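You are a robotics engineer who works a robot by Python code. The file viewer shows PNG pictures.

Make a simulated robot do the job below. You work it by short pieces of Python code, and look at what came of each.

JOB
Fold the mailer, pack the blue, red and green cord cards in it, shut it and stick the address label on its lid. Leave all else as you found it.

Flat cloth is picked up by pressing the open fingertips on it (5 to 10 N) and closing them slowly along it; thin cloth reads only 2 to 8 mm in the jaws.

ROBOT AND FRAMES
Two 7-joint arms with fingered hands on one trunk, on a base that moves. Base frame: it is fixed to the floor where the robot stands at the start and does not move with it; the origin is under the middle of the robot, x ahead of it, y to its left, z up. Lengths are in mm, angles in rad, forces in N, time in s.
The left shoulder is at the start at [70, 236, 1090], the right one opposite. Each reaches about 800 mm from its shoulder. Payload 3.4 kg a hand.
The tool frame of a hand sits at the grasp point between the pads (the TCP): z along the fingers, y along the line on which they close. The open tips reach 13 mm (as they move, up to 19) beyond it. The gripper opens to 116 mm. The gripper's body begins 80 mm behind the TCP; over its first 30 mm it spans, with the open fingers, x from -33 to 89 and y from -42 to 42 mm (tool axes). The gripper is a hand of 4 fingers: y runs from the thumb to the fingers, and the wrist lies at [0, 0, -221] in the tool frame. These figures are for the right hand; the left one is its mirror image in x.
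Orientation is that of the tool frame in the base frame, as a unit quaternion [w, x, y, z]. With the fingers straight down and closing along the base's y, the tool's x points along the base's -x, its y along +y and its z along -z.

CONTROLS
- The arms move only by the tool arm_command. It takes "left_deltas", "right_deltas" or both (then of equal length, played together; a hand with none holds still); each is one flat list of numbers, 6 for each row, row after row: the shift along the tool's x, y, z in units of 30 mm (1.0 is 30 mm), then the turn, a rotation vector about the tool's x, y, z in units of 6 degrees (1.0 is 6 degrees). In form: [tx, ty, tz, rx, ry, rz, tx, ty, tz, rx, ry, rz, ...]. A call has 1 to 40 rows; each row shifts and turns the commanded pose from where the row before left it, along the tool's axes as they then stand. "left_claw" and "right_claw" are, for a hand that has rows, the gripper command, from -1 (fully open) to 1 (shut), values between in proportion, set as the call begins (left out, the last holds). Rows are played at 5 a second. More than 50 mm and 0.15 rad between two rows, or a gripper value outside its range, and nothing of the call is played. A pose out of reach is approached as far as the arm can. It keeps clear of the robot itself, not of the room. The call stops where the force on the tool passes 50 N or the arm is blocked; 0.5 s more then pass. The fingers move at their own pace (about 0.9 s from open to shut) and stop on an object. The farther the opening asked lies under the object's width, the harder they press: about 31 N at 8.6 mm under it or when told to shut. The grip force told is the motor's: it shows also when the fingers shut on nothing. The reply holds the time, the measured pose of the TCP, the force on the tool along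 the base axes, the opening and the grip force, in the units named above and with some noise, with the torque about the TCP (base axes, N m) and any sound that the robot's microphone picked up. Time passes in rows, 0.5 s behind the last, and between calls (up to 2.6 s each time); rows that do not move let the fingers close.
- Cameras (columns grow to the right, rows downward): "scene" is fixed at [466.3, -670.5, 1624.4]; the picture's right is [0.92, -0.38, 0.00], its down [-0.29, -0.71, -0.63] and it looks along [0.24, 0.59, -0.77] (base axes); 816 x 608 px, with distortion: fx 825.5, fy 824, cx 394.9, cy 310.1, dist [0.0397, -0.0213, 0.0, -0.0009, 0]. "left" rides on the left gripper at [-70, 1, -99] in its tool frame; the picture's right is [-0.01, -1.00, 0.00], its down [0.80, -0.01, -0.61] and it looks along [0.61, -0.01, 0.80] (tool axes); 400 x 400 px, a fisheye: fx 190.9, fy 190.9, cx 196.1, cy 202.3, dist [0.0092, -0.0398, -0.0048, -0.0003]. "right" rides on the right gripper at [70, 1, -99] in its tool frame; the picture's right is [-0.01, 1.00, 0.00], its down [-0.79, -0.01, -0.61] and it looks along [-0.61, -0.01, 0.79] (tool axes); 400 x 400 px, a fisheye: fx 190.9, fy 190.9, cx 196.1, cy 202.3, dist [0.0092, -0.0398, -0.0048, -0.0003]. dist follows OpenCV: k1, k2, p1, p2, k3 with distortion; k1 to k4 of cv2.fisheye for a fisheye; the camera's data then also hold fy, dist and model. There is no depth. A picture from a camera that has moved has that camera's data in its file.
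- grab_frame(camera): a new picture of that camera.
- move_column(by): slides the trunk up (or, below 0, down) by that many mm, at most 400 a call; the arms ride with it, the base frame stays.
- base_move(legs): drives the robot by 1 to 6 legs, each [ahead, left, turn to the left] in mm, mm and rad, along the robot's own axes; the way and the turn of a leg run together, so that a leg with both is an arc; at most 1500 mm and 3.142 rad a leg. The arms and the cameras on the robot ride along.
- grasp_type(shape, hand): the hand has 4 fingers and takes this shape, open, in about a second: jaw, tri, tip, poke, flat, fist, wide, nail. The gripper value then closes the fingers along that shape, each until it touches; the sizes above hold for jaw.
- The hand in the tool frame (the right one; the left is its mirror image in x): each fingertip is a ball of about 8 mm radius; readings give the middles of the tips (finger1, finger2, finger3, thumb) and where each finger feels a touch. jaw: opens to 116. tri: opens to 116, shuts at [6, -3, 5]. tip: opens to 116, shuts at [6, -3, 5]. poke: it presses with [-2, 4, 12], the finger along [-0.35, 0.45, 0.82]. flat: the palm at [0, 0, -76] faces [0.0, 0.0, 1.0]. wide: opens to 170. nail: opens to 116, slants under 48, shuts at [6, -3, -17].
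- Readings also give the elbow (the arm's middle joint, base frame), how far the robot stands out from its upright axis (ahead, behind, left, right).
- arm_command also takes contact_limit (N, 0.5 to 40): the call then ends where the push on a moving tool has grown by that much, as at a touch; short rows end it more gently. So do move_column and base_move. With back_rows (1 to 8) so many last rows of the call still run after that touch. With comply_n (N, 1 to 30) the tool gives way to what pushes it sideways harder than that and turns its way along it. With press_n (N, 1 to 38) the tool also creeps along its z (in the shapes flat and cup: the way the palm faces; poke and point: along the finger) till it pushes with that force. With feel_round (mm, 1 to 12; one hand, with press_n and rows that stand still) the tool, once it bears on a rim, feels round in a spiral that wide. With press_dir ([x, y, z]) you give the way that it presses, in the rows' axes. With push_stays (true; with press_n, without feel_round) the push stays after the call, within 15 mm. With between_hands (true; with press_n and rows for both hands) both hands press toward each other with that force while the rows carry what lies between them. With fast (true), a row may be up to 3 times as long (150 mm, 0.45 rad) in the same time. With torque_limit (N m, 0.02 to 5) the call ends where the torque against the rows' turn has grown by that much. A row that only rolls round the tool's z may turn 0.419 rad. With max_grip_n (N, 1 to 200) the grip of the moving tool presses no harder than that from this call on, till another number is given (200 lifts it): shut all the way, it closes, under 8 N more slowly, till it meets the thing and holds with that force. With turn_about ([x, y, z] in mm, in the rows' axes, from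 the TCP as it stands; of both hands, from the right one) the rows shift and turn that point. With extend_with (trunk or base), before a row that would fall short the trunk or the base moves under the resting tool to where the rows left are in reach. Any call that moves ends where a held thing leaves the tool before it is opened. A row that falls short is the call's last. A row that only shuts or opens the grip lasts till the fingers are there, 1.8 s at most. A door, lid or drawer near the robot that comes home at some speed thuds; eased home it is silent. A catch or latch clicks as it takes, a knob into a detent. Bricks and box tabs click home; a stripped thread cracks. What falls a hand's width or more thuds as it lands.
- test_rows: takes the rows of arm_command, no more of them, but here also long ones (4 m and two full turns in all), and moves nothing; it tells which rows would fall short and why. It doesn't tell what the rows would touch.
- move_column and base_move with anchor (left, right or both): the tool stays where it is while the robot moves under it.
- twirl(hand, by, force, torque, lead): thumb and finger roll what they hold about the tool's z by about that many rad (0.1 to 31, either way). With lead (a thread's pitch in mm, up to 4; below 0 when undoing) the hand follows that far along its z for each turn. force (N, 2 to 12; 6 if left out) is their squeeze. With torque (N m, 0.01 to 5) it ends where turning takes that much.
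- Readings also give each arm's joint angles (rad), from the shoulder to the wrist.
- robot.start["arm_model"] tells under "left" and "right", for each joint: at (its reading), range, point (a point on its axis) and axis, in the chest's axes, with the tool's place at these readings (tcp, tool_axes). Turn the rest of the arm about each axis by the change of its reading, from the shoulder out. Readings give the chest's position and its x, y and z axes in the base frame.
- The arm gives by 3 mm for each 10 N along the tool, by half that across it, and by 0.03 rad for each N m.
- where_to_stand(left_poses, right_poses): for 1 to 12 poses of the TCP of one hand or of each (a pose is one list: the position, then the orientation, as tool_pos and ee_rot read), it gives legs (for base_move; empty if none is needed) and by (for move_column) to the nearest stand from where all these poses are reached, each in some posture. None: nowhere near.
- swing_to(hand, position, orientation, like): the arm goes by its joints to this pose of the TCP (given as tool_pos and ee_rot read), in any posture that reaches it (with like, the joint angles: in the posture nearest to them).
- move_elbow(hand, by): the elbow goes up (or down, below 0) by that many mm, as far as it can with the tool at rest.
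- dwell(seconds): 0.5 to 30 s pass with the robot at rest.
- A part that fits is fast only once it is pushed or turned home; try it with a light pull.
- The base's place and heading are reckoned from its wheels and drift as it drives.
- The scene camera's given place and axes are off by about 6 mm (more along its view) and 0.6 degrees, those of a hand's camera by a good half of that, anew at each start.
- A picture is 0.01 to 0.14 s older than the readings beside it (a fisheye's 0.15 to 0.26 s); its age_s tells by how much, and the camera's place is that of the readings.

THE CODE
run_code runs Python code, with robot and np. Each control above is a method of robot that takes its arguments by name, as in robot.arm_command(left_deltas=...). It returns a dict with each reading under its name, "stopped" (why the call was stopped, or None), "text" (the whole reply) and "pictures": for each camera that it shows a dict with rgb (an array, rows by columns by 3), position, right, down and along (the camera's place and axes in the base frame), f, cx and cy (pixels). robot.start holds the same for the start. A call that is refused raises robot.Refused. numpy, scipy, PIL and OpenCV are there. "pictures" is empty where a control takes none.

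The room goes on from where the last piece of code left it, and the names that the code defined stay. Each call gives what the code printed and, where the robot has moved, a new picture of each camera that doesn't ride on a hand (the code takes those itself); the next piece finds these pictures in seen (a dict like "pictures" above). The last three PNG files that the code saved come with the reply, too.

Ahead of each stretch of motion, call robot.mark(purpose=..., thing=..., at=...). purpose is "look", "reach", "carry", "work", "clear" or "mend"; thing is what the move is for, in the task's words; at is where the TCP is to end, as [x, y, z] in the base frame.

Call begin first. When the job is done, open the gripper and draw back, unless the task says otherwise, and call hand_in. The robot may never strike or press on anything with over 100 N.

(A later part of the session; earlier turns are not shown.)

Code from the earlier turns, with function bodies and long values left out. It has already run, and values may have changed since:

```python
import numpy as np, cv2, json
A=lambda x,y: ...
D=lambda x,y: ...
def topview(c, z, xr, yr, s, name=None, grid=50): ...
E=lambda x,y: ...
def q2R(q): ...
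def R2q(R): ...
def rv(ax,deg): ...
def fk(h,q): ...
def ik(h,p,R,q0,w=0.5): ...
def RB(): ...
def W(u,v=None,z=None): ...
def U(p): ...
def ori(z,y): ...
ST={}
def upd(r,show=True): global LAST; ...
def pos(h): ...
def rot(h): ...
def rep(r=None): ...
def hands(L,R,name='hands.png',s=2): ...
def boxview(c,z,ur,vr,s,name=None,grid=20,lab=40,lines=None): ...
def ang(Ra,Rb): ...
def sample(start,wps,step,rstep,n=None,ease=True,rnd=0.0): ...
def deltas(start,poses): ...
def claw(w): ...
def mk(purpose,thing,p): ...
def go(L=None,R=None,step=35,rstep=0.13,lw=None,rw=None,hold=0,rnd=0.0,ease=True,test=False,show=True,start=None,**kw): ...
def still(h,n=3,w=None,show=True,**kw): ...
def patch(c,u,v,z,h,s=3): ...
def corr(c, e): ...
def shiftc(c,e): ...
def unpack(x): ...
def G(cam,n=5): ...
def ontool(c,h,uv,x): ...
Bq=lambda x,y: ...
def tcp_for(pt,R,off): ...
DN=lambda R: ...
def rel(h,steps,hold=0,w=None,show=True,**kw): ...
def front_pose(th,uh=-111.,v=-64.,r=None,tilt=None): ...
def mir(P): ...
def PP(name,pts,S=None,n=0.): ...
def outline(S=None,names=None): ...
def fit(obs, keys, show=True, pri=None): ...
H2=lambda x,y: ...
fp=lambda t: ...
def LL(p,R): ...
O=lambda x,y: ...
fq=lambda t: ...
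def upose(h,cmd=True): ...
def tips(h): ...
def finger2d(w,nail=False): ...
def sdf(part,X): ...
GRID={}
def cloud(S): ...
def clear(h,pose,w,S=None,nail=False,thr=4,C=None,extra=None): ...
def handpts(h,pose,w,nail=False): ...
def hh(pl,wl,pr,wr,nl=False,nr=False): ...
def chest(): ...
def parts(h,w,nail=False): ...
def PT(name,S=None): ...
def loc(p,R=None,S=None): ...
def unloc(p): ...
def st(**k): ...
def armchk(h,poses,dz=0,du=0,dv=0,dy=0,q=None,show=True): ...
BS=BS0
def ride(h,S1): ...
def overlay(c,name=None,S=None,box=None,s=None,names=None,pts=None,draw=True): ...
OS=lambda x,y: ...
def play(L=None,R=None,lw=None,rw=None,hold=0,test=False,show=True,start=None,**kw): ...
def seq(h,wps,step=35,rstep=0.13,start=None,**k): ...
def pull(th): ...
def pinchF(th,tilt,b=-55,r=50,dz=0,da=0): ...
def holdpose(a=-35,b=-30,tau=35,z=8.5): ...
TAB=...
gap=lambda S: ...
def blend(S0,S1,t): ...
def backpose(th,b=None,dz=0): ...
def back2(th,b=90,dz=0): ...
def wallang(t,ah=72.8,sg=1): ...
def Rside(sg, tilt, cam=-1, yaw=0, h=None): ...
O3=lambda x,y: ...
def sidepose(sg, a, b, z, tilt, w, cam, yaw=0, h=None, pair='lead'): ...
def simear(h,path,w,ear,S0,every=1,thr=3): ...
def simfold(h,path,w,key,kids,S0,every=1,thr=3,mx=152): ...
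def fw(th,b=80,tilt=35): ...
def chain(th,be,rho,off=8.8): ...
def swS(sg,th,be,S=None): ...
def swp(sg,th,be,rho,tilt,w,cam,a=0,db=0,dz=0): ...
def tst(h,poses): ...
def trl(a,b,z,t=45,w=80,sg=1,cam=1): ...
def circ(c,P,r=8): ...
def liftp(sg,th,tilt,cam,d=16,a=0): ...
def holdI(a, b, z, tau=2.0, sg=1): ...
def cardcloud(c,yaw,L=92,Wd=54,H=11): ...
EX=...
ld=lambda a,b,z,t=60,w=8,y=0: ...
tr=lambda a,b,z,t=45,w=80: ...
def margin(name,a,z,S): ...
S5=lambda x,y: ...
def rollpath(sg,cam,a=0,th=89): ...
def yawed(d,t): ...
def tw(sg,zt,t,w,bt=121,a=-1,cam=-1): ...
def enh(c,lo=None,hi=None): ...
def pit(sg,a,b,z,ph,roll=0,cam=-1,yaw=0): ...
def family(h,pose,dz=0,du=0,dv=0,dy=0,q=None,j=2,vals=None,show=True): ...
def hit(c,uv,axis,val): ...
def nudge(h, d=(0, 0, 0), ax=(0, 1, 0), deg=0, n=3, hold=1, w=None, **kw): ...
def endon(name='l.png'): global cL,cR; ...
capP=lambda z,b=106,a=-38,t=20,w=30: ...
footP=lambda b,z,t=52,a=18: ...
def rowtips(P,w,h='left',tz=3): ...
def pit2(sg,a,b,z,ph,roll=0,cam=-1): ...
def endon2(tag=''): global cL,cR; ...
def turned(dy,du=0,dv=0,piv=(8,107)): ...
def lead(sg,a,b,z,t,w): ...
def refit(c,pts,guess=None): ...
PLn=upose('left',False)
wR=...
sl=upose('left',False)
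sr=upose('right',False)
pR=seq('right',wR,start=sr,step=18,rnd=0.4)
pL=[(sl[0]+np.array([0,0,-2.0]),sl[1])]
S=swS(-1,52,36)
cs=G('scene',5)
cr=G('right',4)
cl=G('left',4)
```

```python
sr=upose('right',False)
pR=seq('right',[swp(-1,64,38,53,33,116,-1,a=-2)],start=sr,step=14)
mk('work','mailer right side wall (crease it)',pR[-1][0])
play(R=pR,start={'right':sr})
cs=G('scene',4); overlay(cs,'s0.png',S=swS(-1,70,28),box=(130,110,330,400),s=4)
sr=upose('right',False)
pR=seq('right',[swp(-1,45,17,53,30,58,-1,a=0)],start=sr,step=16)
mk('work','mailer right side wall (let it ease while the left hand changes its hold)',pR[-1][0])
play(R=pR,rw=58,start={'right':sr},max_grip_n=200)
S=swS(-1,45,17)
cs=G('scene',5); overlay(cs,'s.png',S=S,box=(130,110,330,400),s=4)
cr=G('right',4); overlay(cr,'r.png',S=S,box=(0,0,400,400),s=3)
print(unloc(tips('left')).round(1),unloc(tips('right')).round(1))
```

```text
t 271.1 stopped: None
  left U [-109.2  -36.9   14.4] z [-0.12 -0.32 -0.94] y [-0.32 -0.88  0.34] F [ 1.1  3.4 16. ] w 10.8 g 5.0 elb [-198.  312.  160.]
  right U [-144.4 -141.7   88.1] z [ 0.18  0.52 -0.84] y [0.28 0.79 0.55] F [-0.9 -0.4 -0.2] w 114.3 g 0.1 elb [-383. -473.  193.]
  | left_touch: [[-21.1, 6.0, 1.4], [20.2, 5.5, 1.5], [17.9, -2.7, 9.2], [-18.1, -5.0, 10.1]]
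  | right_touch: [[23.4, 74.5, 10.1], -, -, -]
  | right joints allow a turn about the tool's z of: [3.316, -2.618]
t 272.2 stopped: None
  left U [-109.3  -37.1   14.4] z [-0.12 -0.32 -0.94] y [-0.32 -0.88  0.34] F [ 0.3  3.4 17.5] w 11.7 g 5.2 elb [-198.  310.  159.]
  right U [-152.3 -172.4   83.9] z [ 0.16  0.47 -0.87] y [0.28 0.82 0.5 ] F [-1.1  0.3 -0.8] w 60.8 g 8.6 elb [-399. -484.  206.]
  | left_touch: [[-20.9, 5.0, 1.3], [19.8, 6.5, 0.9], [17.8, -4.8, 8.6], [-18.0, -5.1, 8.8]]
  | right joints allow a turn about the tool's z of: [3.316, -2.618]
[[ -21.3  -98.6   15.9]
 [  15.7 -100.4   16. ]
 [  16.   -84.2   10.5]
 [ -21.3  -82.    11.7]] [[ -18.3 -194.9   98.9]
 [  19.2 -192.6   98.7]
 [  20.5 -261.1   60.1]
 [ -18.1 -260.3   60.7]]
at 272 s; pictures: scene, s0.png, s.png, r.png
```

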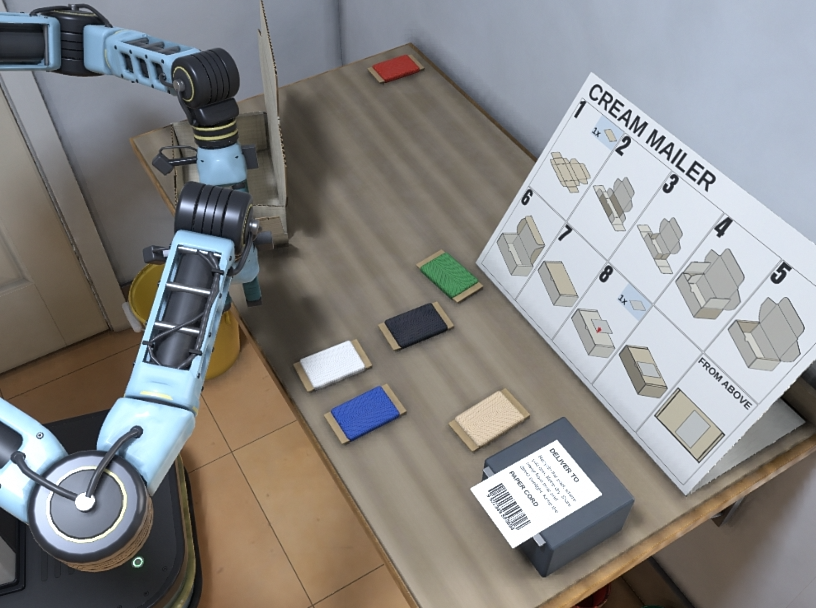

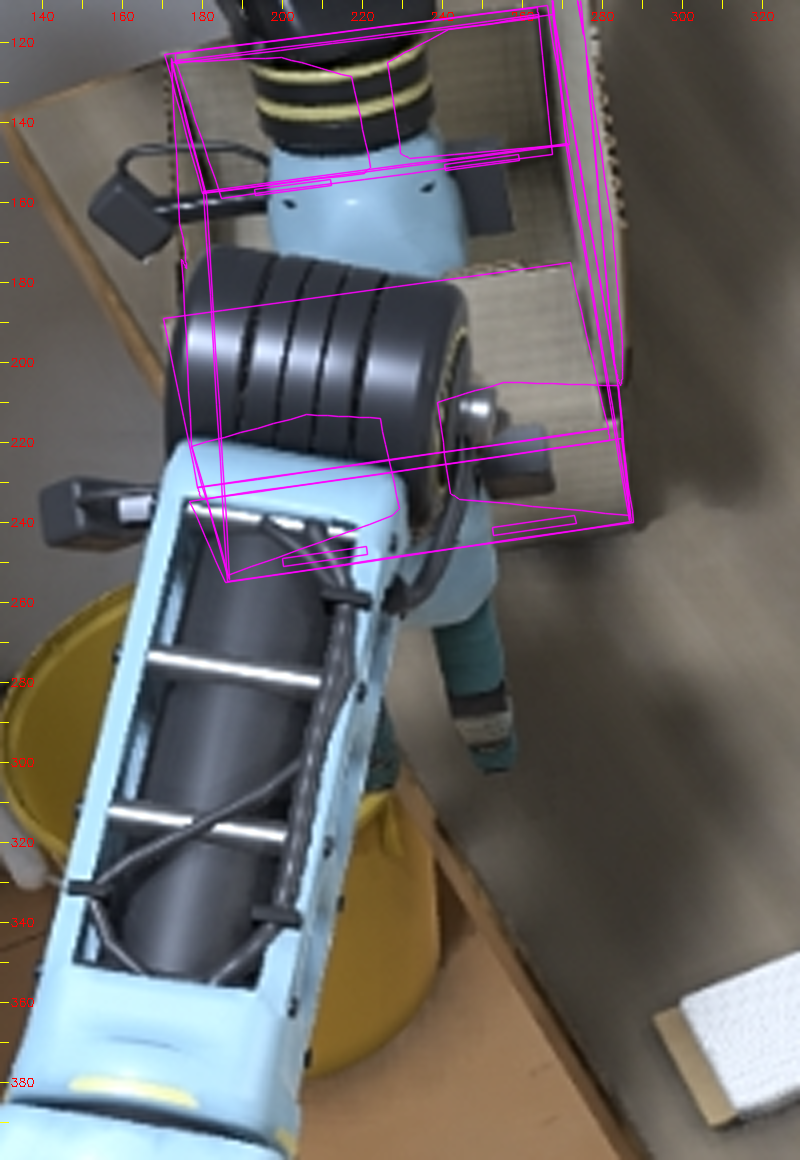

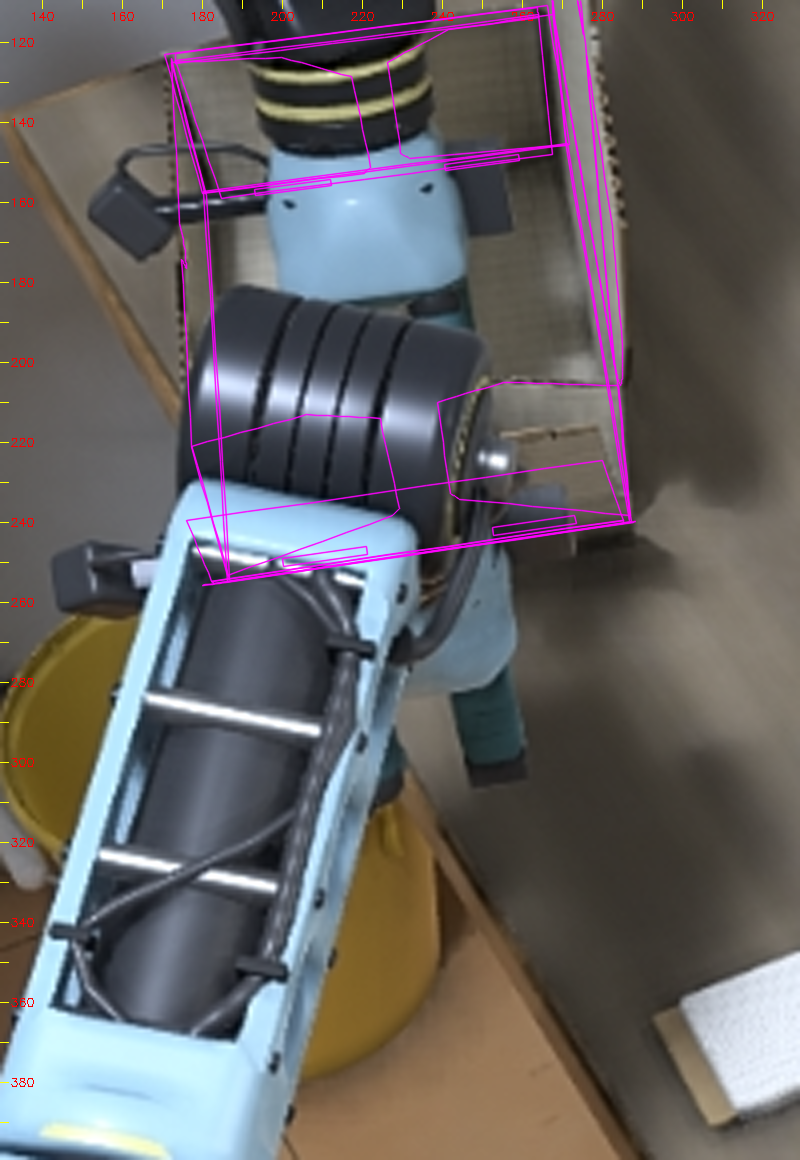

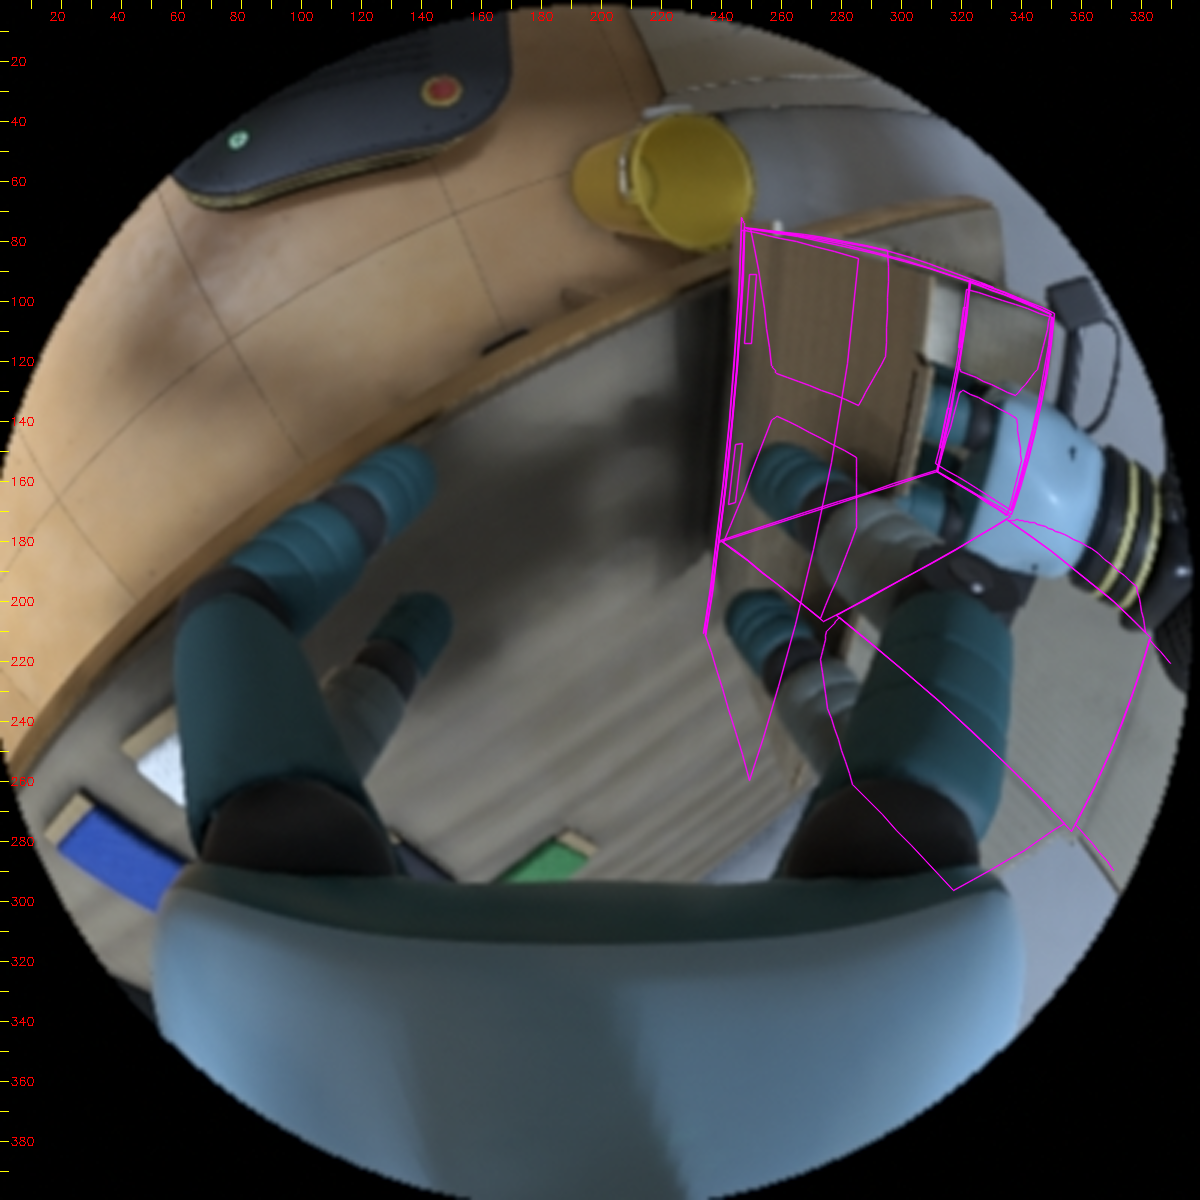

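```python
BS.update(swS(-1,47,22)); BS.update(eFR=88,eBR=86)
sl=upose('left'); Q=rv((0,0,1),BS['yaw'])
HL=sidepose(1,0,34,4.2,0,48,-1,pair='mid')
wL=[(sl[0]+Q@np.array([0,-2,72.]),sl[1]), sidepose(1,0,-40,84,10,48,-1,pair='mid'), sidepose(1,0,34,45,0,48,-1,pair='mid'), sidepose(1,0,34,17,0,48,-1,pair='mid')]
pL=[(sl[0]+np.array([0,0,4.]),sl[1])]+seq('left',wL,start=(sl[0]+np.array([0,0,4.]),sl[1]),step=30,rnd=0.6)+[sidepose(1,0,34,9,0,48,-1,pair='mid'),HL]
for i,P in enumerate(pL): print(i,unloc(P[0]).round(),clear('left',P,48,thr=12)[:3])
print(tst('left',pL))
for n,P,w in[('89,85',swp(-1,89,85,53,22,58,-1),58),('tw1',tw(-1,40,11,58,121.3),58),('tw2',tw(-1,33,5,36,120.5),36),('l',pit2(-1,21,108.5,71.5,49,5),30)]: print(n,hh(HL,48,P,w))
```

```text
0 [ -2. -89.  13.] [(-8.5, 'base', 'thd'), (-7.3, 'table', 'f3d'), (-6.8, 'base', 'f3d')]
1 [ -2. -90.  28.] [(-0.1, 'eBR', 'f2m'), (0.5, 'eBR', 'f2d'), (1.5, 'eFR', 'f1m')]
2 [ -2. -91.  57.] [(3.2, 'eBR', 'f2d'), (4.0, 'eFR', 'f1d')]
3 [ -2. -84.  79.] []
4 [ -1. -58.  86.] []
5 [ -0. -31.  83.] []
6 [ 0. -5. 71.] []
7 [-0. 20. 57.] []
8 [ 0. 34. 36.] [(9.2, 'iL', 'f3p'), (9.2, 'iL', 'thp'), (9.2, 'sL', 'f3p')]
9 [ 0. 34. 22.] [(8.1, 'base', 'f2d'), (8.1, 'base', 'f3d'), (8.2, 'base', 'f1d')]
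10 [ 0. 34. 14.] [(0.1, 'base', 'f2d'), (0.1, 'base', 'f3d'), (0.3, 'base', 'f1d')]
11 [ 0. 34.  9.] [(-4.7, 'base', 'f2d'), (-4.7, 'base', 'f3d'), (-4.3, 'base', 'f1d')]
every row is in reach
89,85 (35.8, 'f1d')
tw1 (14.4, 'f1d')
tw2 (24.8, 'f1m')
l (38.9, 'f1p')
at 272 s; pictures: scene
```

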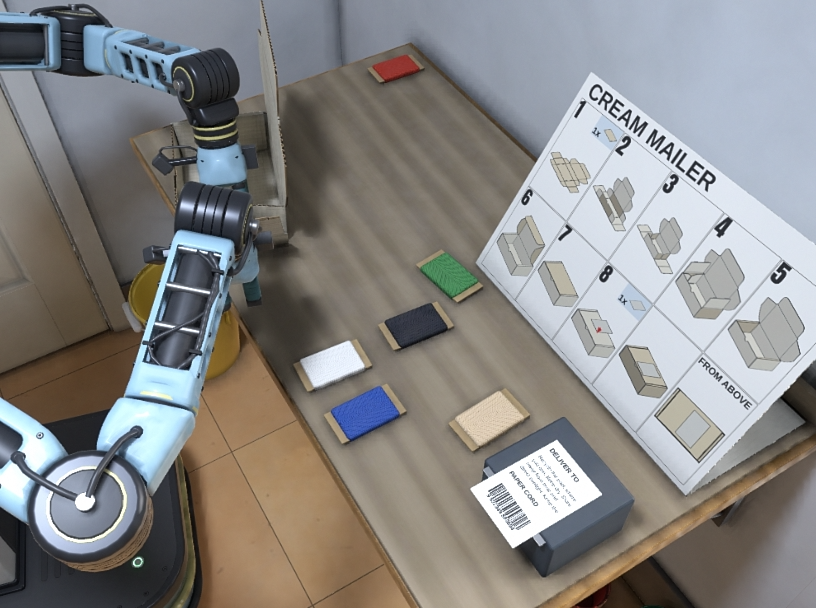

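```python
s0=(sl[0]+np.array([0,0,4.]),sl[1])
wL=[(sl[0]+Q@np.array([0,-4,80.]),sl[1]), sidepose(1,0,-40,84,10,48,-1,pair='mid'), sidepose(1,0,34,30,0,48,-1,pair='mid')]
pL=[s0]+seq('left',wL,start=s0,step=28,rnd=0.35)
print([tuple(unloc(P[0]).round()[1:]) for P in pL])
mk('reach','mailer floor (hold it down)',HL[0])
play(L=pL,lw=48,start={'left':sl},max_grip_n=200)
cs=G('scene',5); overlay(cs,'s.png',box=(130,60,330,330),s=4)
cl=G('left',4); overlay(cl,'l.png')
print(unloc(tips('left')).round(1),unloc(tips('right')).round(1))
```

```text
[(np.float64(-89.0), np.float64(13.0)), (np.float64(-90.0), np.float64(27.0)), (np.float64(-91.0), np.float64(55.0)), (np.float64(-92.0), np.float64(82.0)), (np.float64(-73.0), np.float64(89.0)), (np.float64(-45.0), np.float64(89.0)), (np.float64(-22.0), np.float64(76.0)), (np.float64(1.0), np.float64(60.0)), (np.float64(23.0), np.float64(43.0)), (np.float64(34.0), np.float64(35.0))]
t 274.9 stopped: None
  left U [-68.3  78.5  35.3] z [-0. -0. -1.] y [-0.33 -0.94  0.  ] F [-0.3  0.   0.4] w 47.9 g 0.1 elb [-199.  351.  201.]
  right U [-152.  -172.3   83.4] z [ 0.16  0.47 -0.87] y [0.28 0.82 0.5 ] F [ 0.6 -0.3 -0.9] w 58.2 g 0.1 elb [-399. -484.  206.]
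  | left joints allow a turn about the tool's z of: [5.411, -0.524]
[[-20.6   2.9  32. ]
 [ 17.8   2.7  30.8]
 [ 18.4  66.7  31.2]
 [-20.3  66.   31.2]] [[ -19.  -195.3   96.9]
 [  19.2 -194.3   96.9]
 [  19.7 -259.1   61.1]
 [ -17.6 -259.    61.6]]
at 275 s; pictures: scene, s.png, l.png
```

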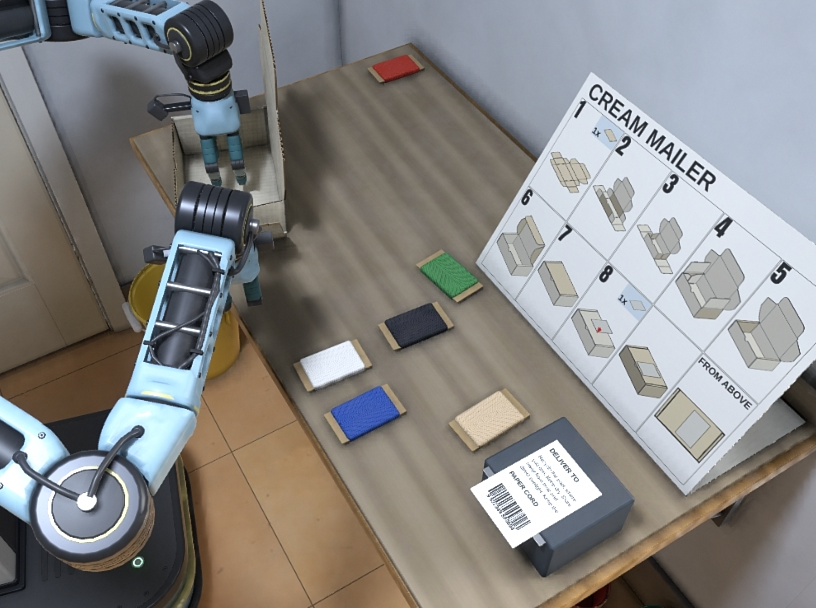

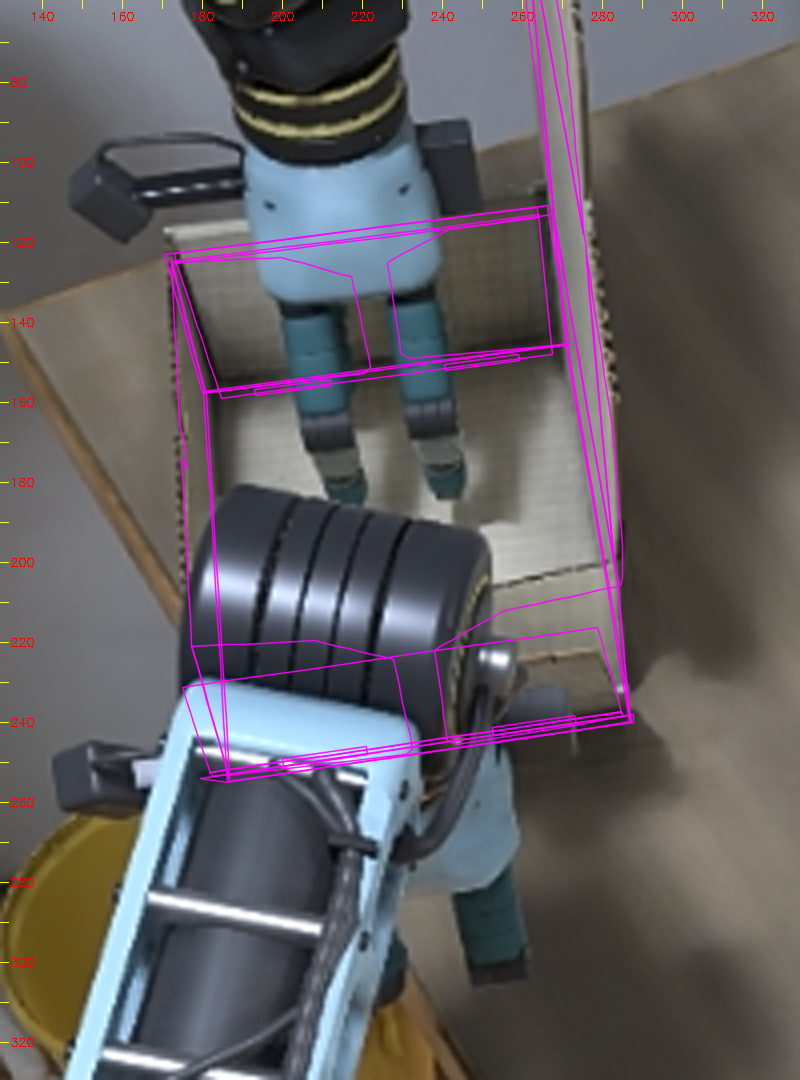

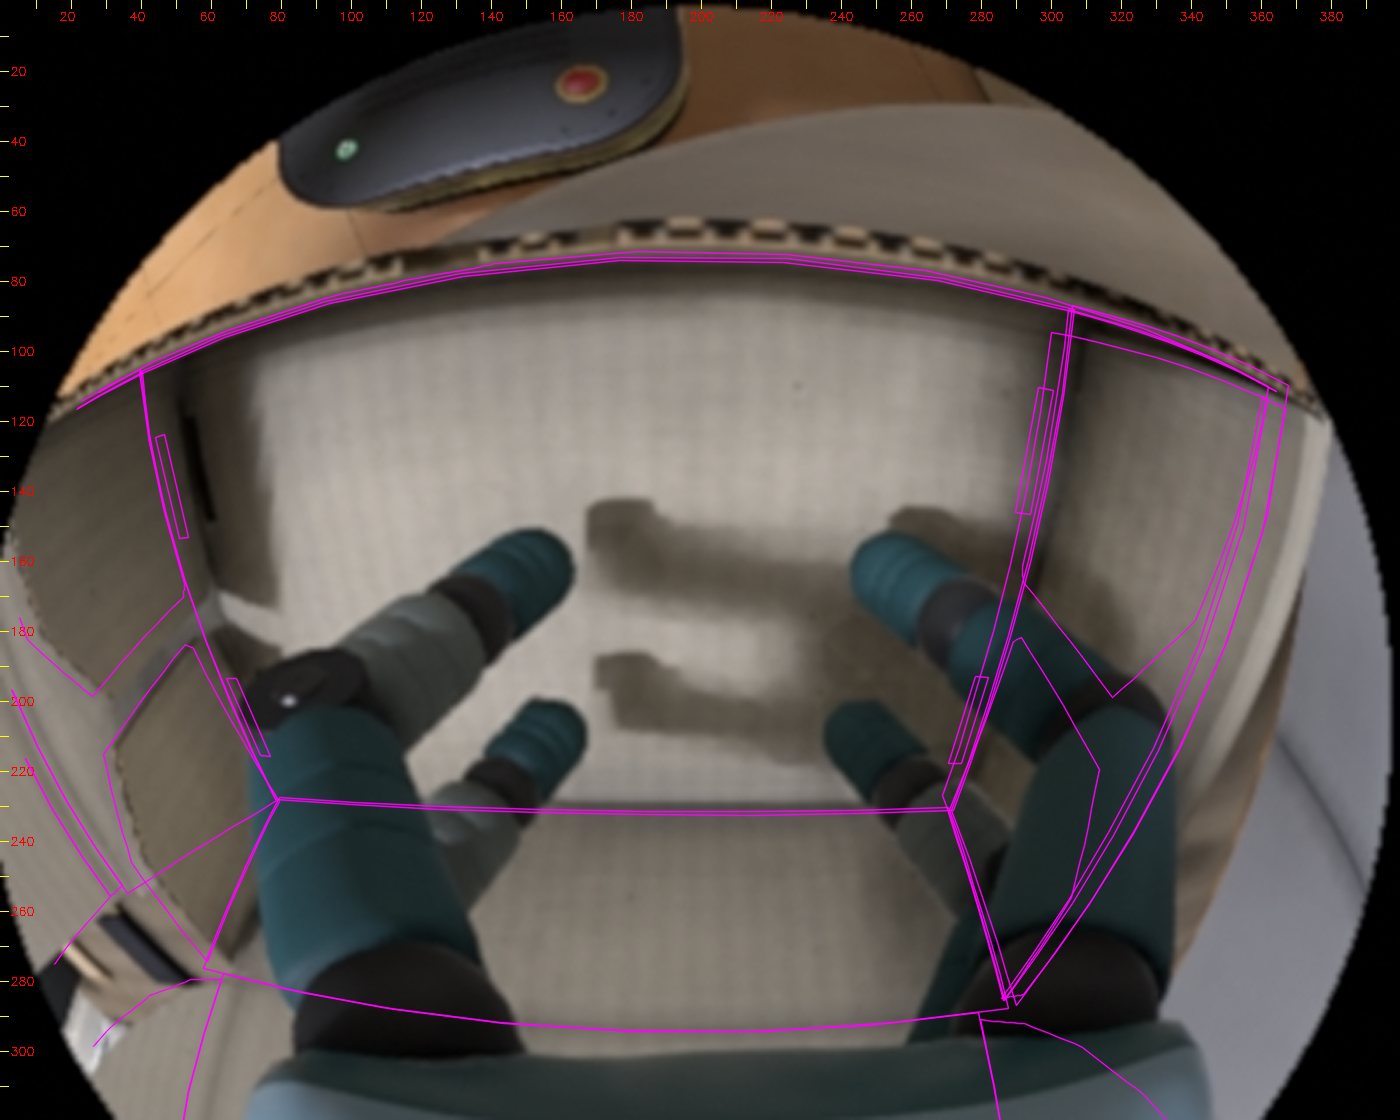

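```python
c0=loc((0,13,0))[0]; BS.update(u=c0[0],v=c0[1])
obs=[(cs,(170.3,116.5),'oL',(-73.5,179)),(cs,(282,200.3),'B',(141,-108.5)),(cl,(53.8,119),'base',(-52.8,-104.8)),(cl,(60,149),'base',(-22.8,-104.8)),(cl,(303,93),'base',(-71,103.6)),(cl,(379.5,119.5),'oL',(-73.5,179))]
fit(obs,['u','v','yaw'])
fit([(cs,(279.5,222),'iR',(66,-253.5))],['oR'])
overlay(cs,'s.png',box=(130,60,330,330),s=4); overlay(cl,'l.png')
print(unloc(tips('left')).round(1),unloc(tips('right')).round(1))
```

```text
{'u': -75.1, 'v': 56.2, 'yaw': -19.8} [2.5 0.5 0.2 0.6 7.8 1.2]
{'oR': 40.9} [2.7]
[[-20.2  -8.8  32. ]
 [ 18.2  -8.4  30.8]
 [ 18.   55.6  31.2]
 [-20.7  54.3  31.2]] [[ -15.7 -207.    96.9]
 [  22.5 -205.4   96.9]
 [  23.9 -270.2   61.1]
 [ -13.4 -270.6   61.6]]
at 275 s; pictures: s.png, l.png
```

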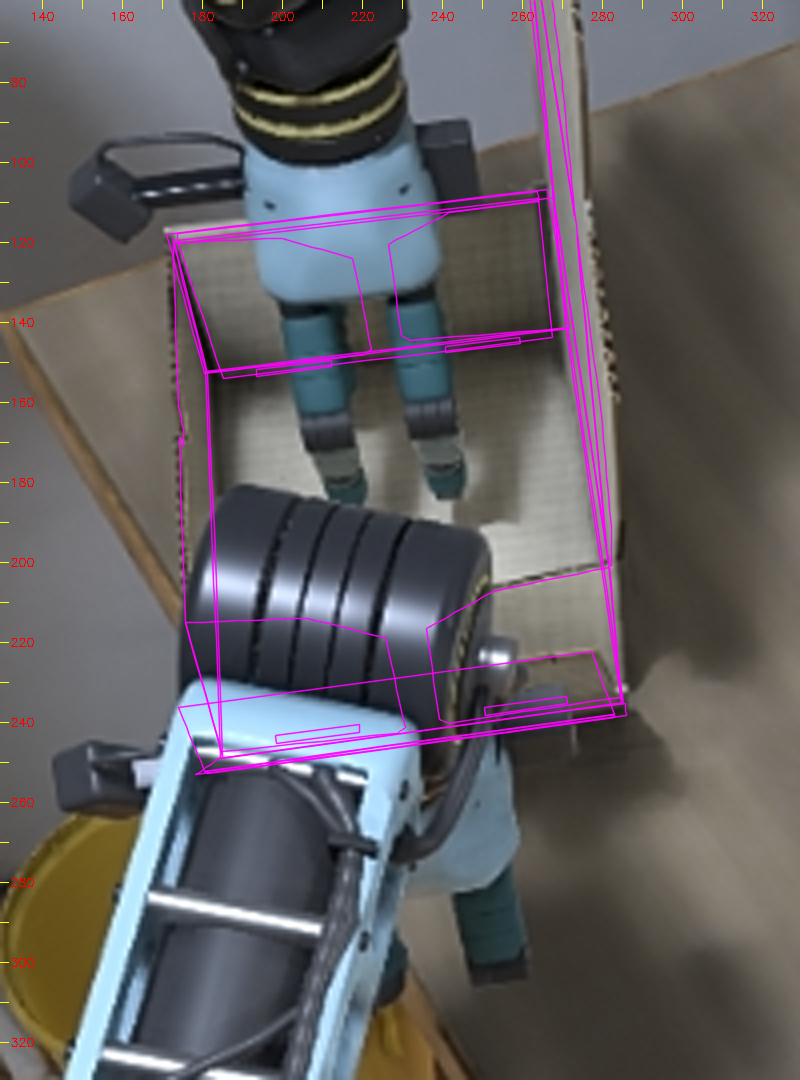

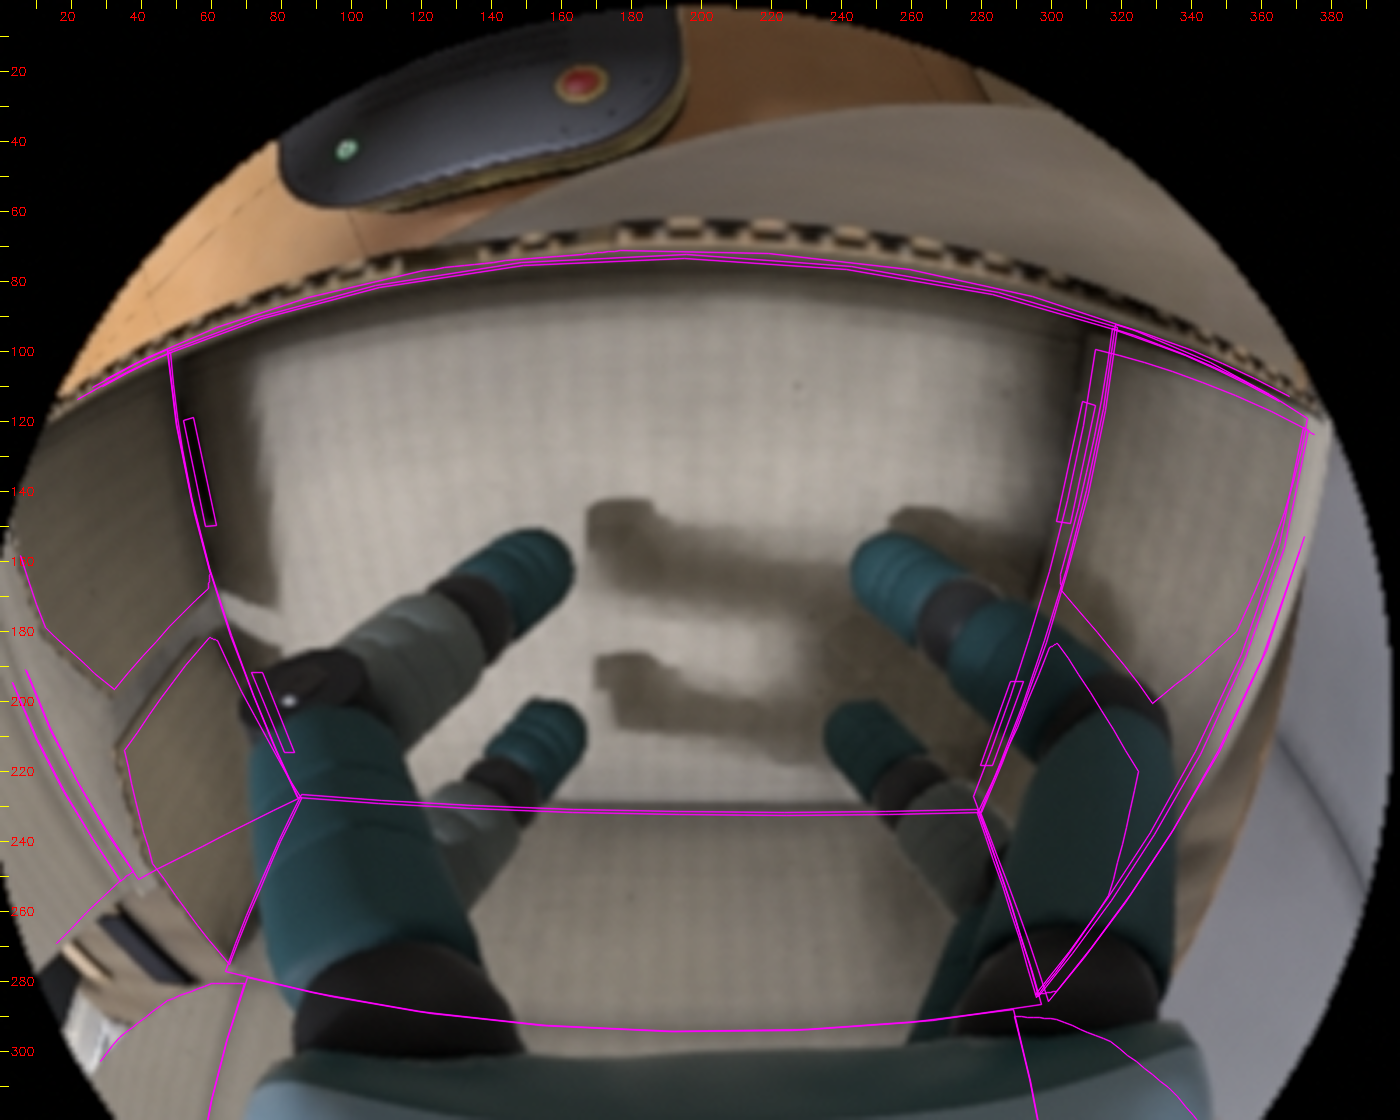

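```python
sl=upose('left',False); sr=upose('right',False)
hl=lambda z:loc((0,36,z),Rside(1,0,-1))
pL=[hl(24),hl(15),hl(11),hl(8)]
wR=[swp(-1,52,30,53,29,58,-1),swp(-1,75,38,53,29,58,-1),swp(-1,89,45,53,29,58,-1),swp(-1,89,65,53,29,58,-1)]
pR=[sr]*4+seq('right',wR,start=sr,step=15,rnd=0.4)
print(len(pR)); r=play(L=pL,R=pR,start={'left':sl,'right':sr},test=True)
if 'short' not in r['text'].split('\n')[0]:
    mk('work','mailer right side wall (roll it over the ears)',pR[-1][0])
    play(L=pL,R=pR,start={'left':sl,'right':sr})
    S=swS(-1,89,65); S.update(eFR=90,eBR=90)
    cs=G('scene',5); overlay(cs,'s.png',S=S,box=(130,60,330,330),s=4)
    cl=G('left',4); overlay(cl,'l.png',S=S); cr=G('right',4); overlay(cr,'r.png',S=S)
    print(unloc(tips('left')).round(1),unloc(tips('right')).round(1))
```

```text
16
16 rows: ['every row is in reach', 'left fingertips at the last pose, as now bent (base frame): [[578.0, 322.0, 766.0], [615.0, 314.0, 766.0], [628.0, 376.0, 766.0], [591.0, 384.0, 766.0]]', 'right fingertips at the last pose, as now bent (base frame): [[562.0, 256.0, 868.0], [599.0, 248.0, 868.0], [586.0, 185.0, 832.0], [549.0, 193.0, 833.0]]']
t 278.7 stopped: None
  left U [-63.1  90.1  14.8] z [ 0.  0. -1.] y [-0.33 -0.94 -0.  ] F [ 2.4  2.6 18.2] w 46.8 g 0.0 elb [-204.  355.  195.]
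  right U [-109.1  -38.6   92.8] z [ 0.17  0.46 -0.87] y [0.29 0.82 0.49] F [-0.5 -1.9  1.4] w 58.1 g 0.0 elb [-302. -387.  201.]
  | left_touch: [[-19.2, 35.2, 13.5], [18.4, 36.0, 13.6], -, [-17.6, -33.7, 14.0]]
  | right_touch: [[21.1, 41.1, 13.0], -, -, -]
  | left joints allow a turn about the tool's z of: [5.411, -0.698]
  | right joints allow a turn about the tool's z of: [3.491, -2.793]
[[-19.3   4.    9.7]
 [ 18.4   3.2  10. ]
 [ 18.7  68.4   9.8]
 [-19.   67.3   9.9]] [[ -19.3  -65.3  106.9]
 [  18.1  -65.1  106. ]
 [  18.6 -130.4   70.9]
 [ -18.7 -130.2   71.3]]
at 279 s; pictures: scene, s.png, l.png, r.png
```

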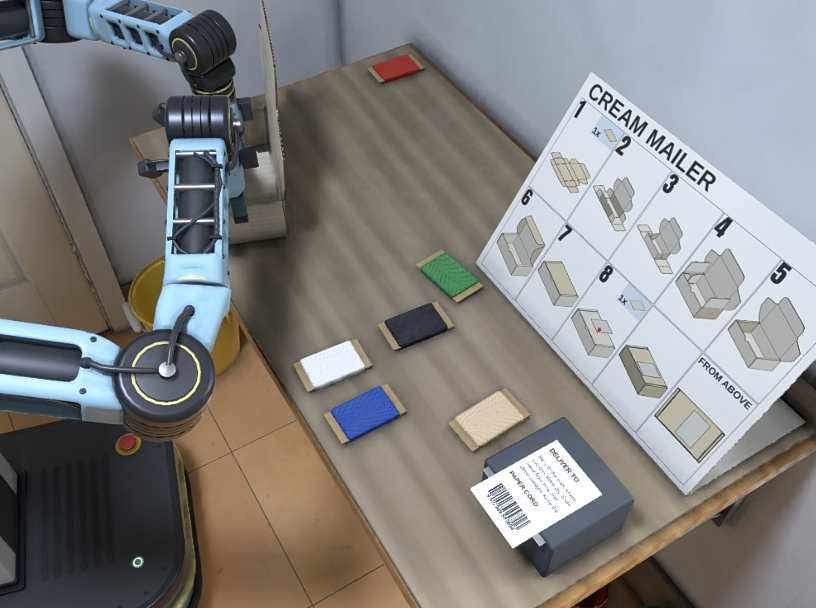

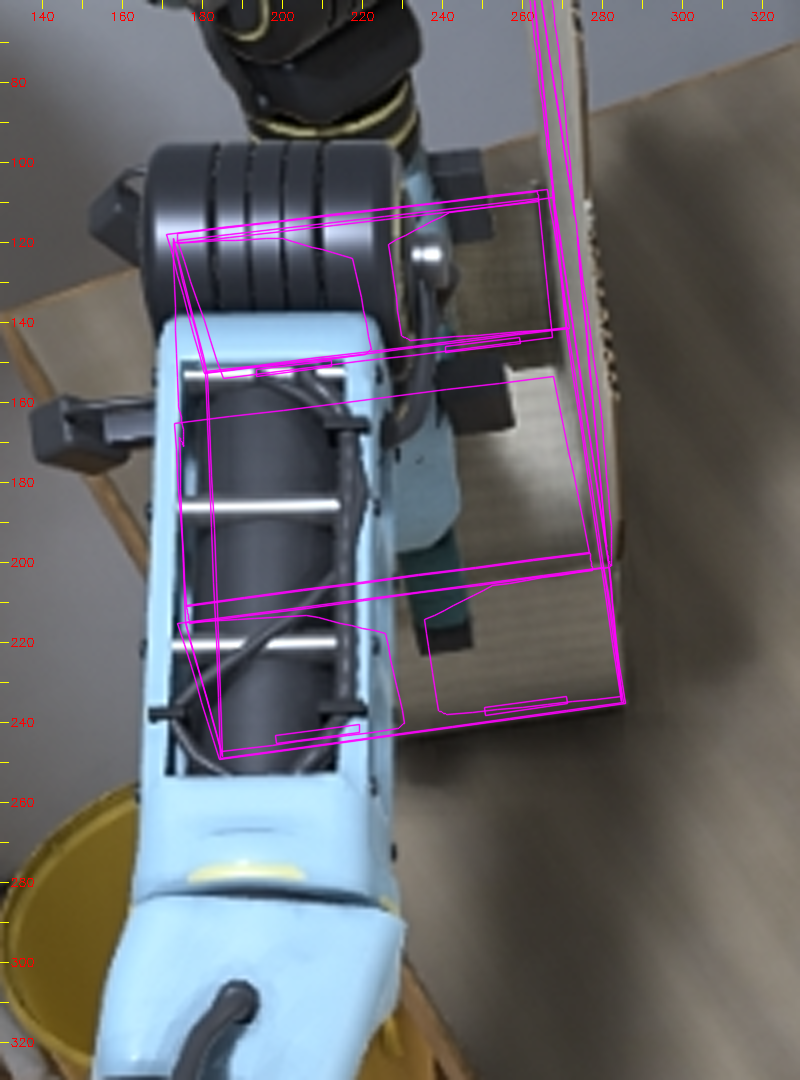

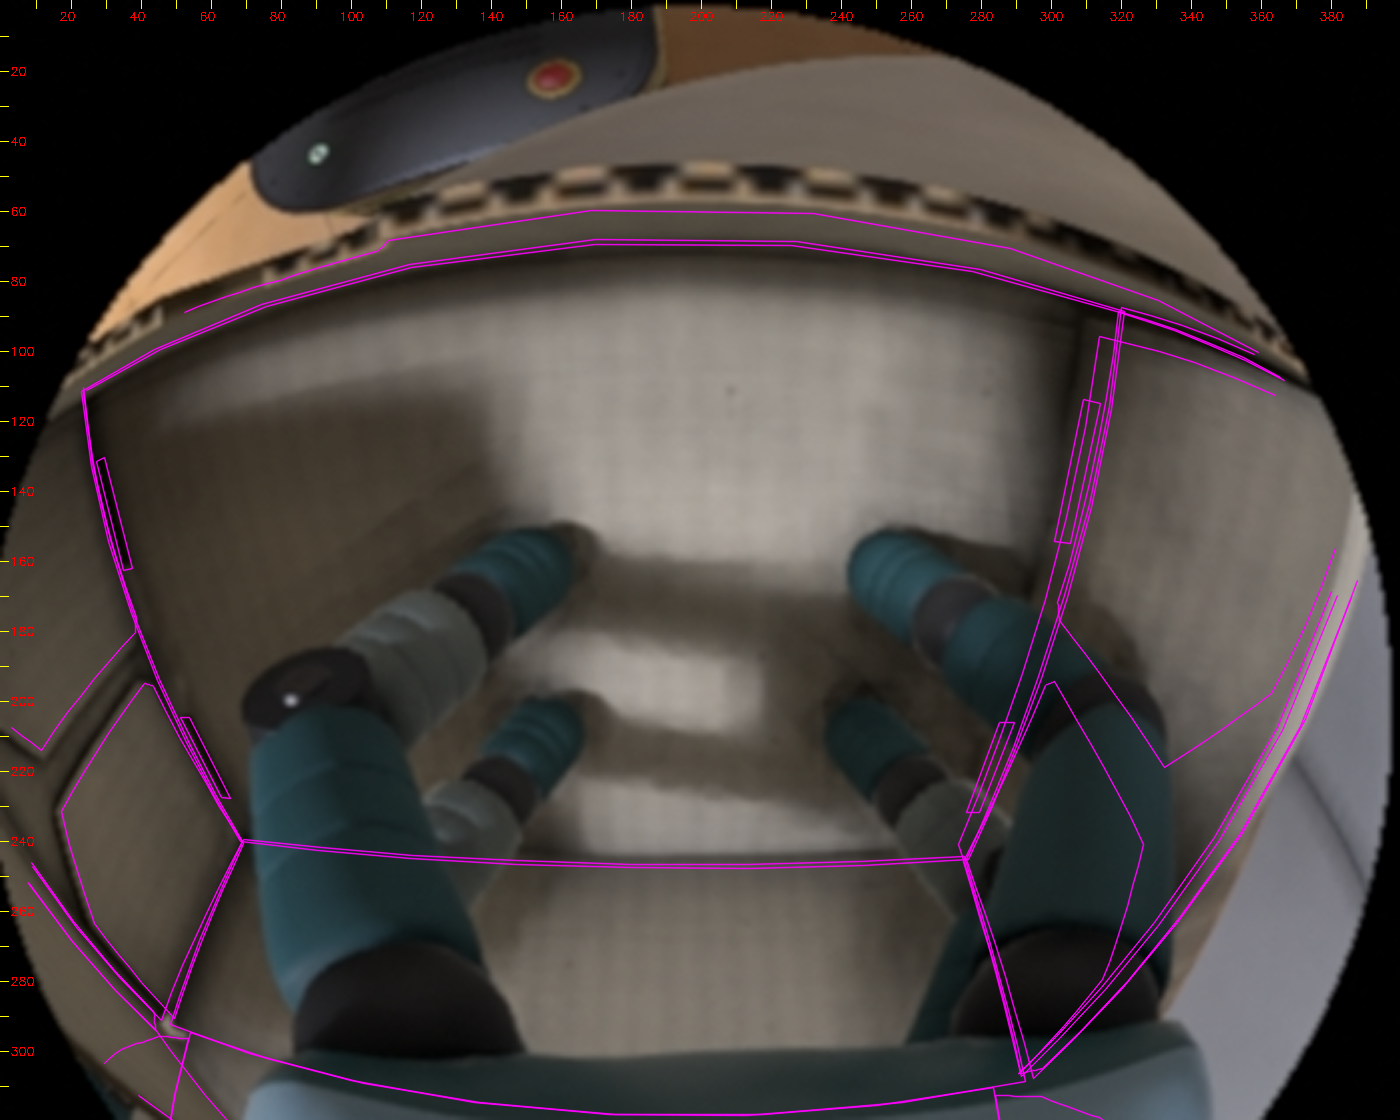

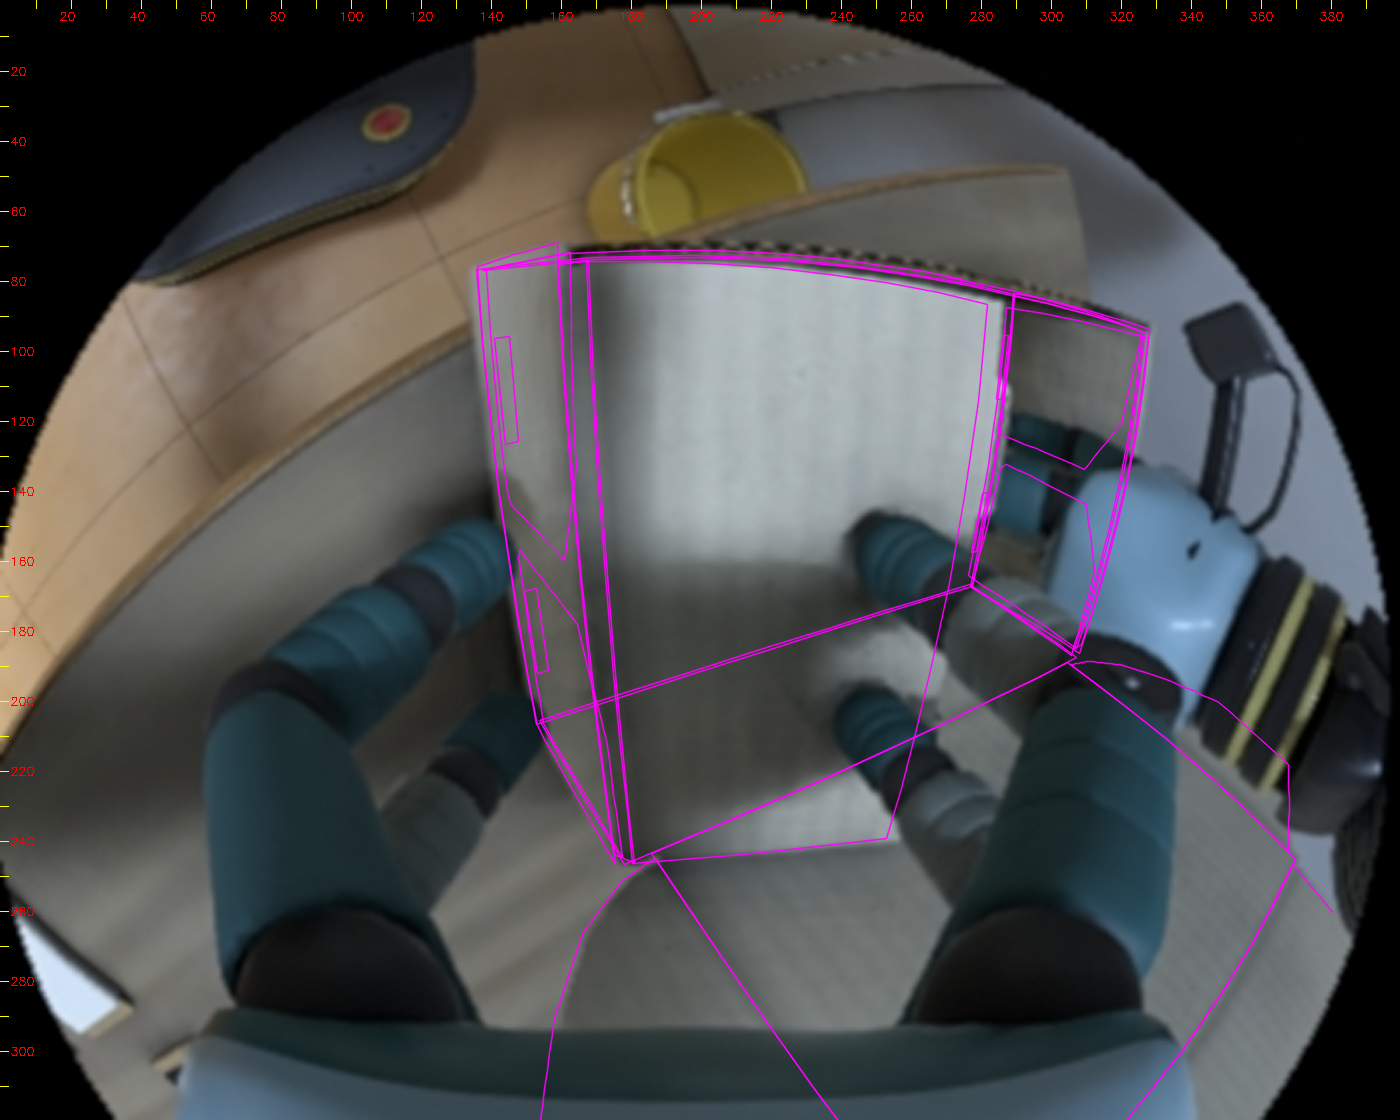

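```python
BS.update(eFR=90,eBR=90)
sr=upose('right',False)
pR=seq('right',[swp(-1,89,85,53,22,58,-1),tw(-1,40,11,58,121.3)],start=sr,step=11,rnd=0.4)
mk('work','mailer right inner wall (roll it down)',pR[-1][0])
play(R=pR,start={'right':sr})
S=swS(-1,90,115)
cr=G('right',4); overlay(cr,'r.png',S=S)
print(unloc(tips('right')).round(1))
F=RB().T@np.array(ST['right_wrist_force'])
if np.linalg.norm(F)<7:
    sr=upose('right',False)
    pR=seq('right',[tw(-1,33,5,36,120.5)],start=sr,step=6)
    mk('work','mailer right inner wall (roll it down)',pR[-1][0])
    play(R=pR,rw=36,hold=2,start={'right':sr})
    S=swS(-1,90,145)
    cr=G('right',4); overlay(cr,'r2.png',S=S); cl=G('left',4); overlay(cl,'l.png',S=S,box=(0,40,400,360))
    print(unloc(tips('right')).round(1))
```

```text
t 280.7 stopped: None
  left U [-63.1  89.9  14.5] z [ 0. -0. -1.] y [-0.33 -0.94 -0.  ] F [ 0.6  0.9 19.8] w 48.3 g 0.0 elb [-204.  355.  195.]
  right U [-103.6  -24.    51.6] z [ 0.07  0.18 -0.98] y [0.34 0.92 0.19] F [-0.3  0.3  2.1] w 57.9 g 0.1 elb [-270. -321.  218.]
  | left_touch: [[-19.8, 34.6, 13.0], -, [18.2, -35.9, 13.2], [-18.9, -35.9, 12.7]]
  | right_touch: [[19.4, 33.8, 9.9], [-18.9, 33.1, 10.3], -, -]
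  | right joints allow a turn about the tool's z of: [3.316, -2.793]
[[ -18.   -47.9   54.1]
 [  19.9  -48.2   54.6]
 [  18.6 -120.2   39.9]
 [ -18.7 -119.7   40.3]]
t 282.3 stopped: stopped in row 6 (right hand): the held thing left the tool; the commanded pose is now the measured one
  left U [-60.7  89.2  15.5] z [ 0.  0. -1.] y [-0.33 -0.94 -0.  ] F [0.4 1.4 3.6] w 49.6 g 0.0 elb [-204.  355.  195.]
  right U [-108.7  -32.7   39.4] z [ 0.03  0.09 -1.  ] y [0.34 0.93 0.09] F [-0.6 -0.9  0.3] w 35.1 g 8.2 elb [-267. -316.  220.]
  | left_mean force: [0.71, 0.37, 20.14]
  | left_touch: [[-18.8, 38.7, 13.7], -, -, [-20.3, -36.2, 13.7]]
  | right_mean force: [2.72, 1.35, 1.64]
  | right_touch: [[17.6, 16.0, 7.1], [-19.9, 17.2, 7.1], [-18.5, -16.7, 4.4], [19.4, -18.4, 4.6]]
  | right joints allow a turn about the tool's z of: [3.316, -2.793]
  | stopped in row 6 (right hand): the held thing left the tool; the commanded pose is now the measured one
[[ -19.9  -72.9   38.7]
 [  18.   -71.8   38.1]
 [  16.9 -118.    33.6]
 [ -20.5 -119.1   32.9]]
at 283 s; pictures: scene, r.png, r2.png, l.png
```

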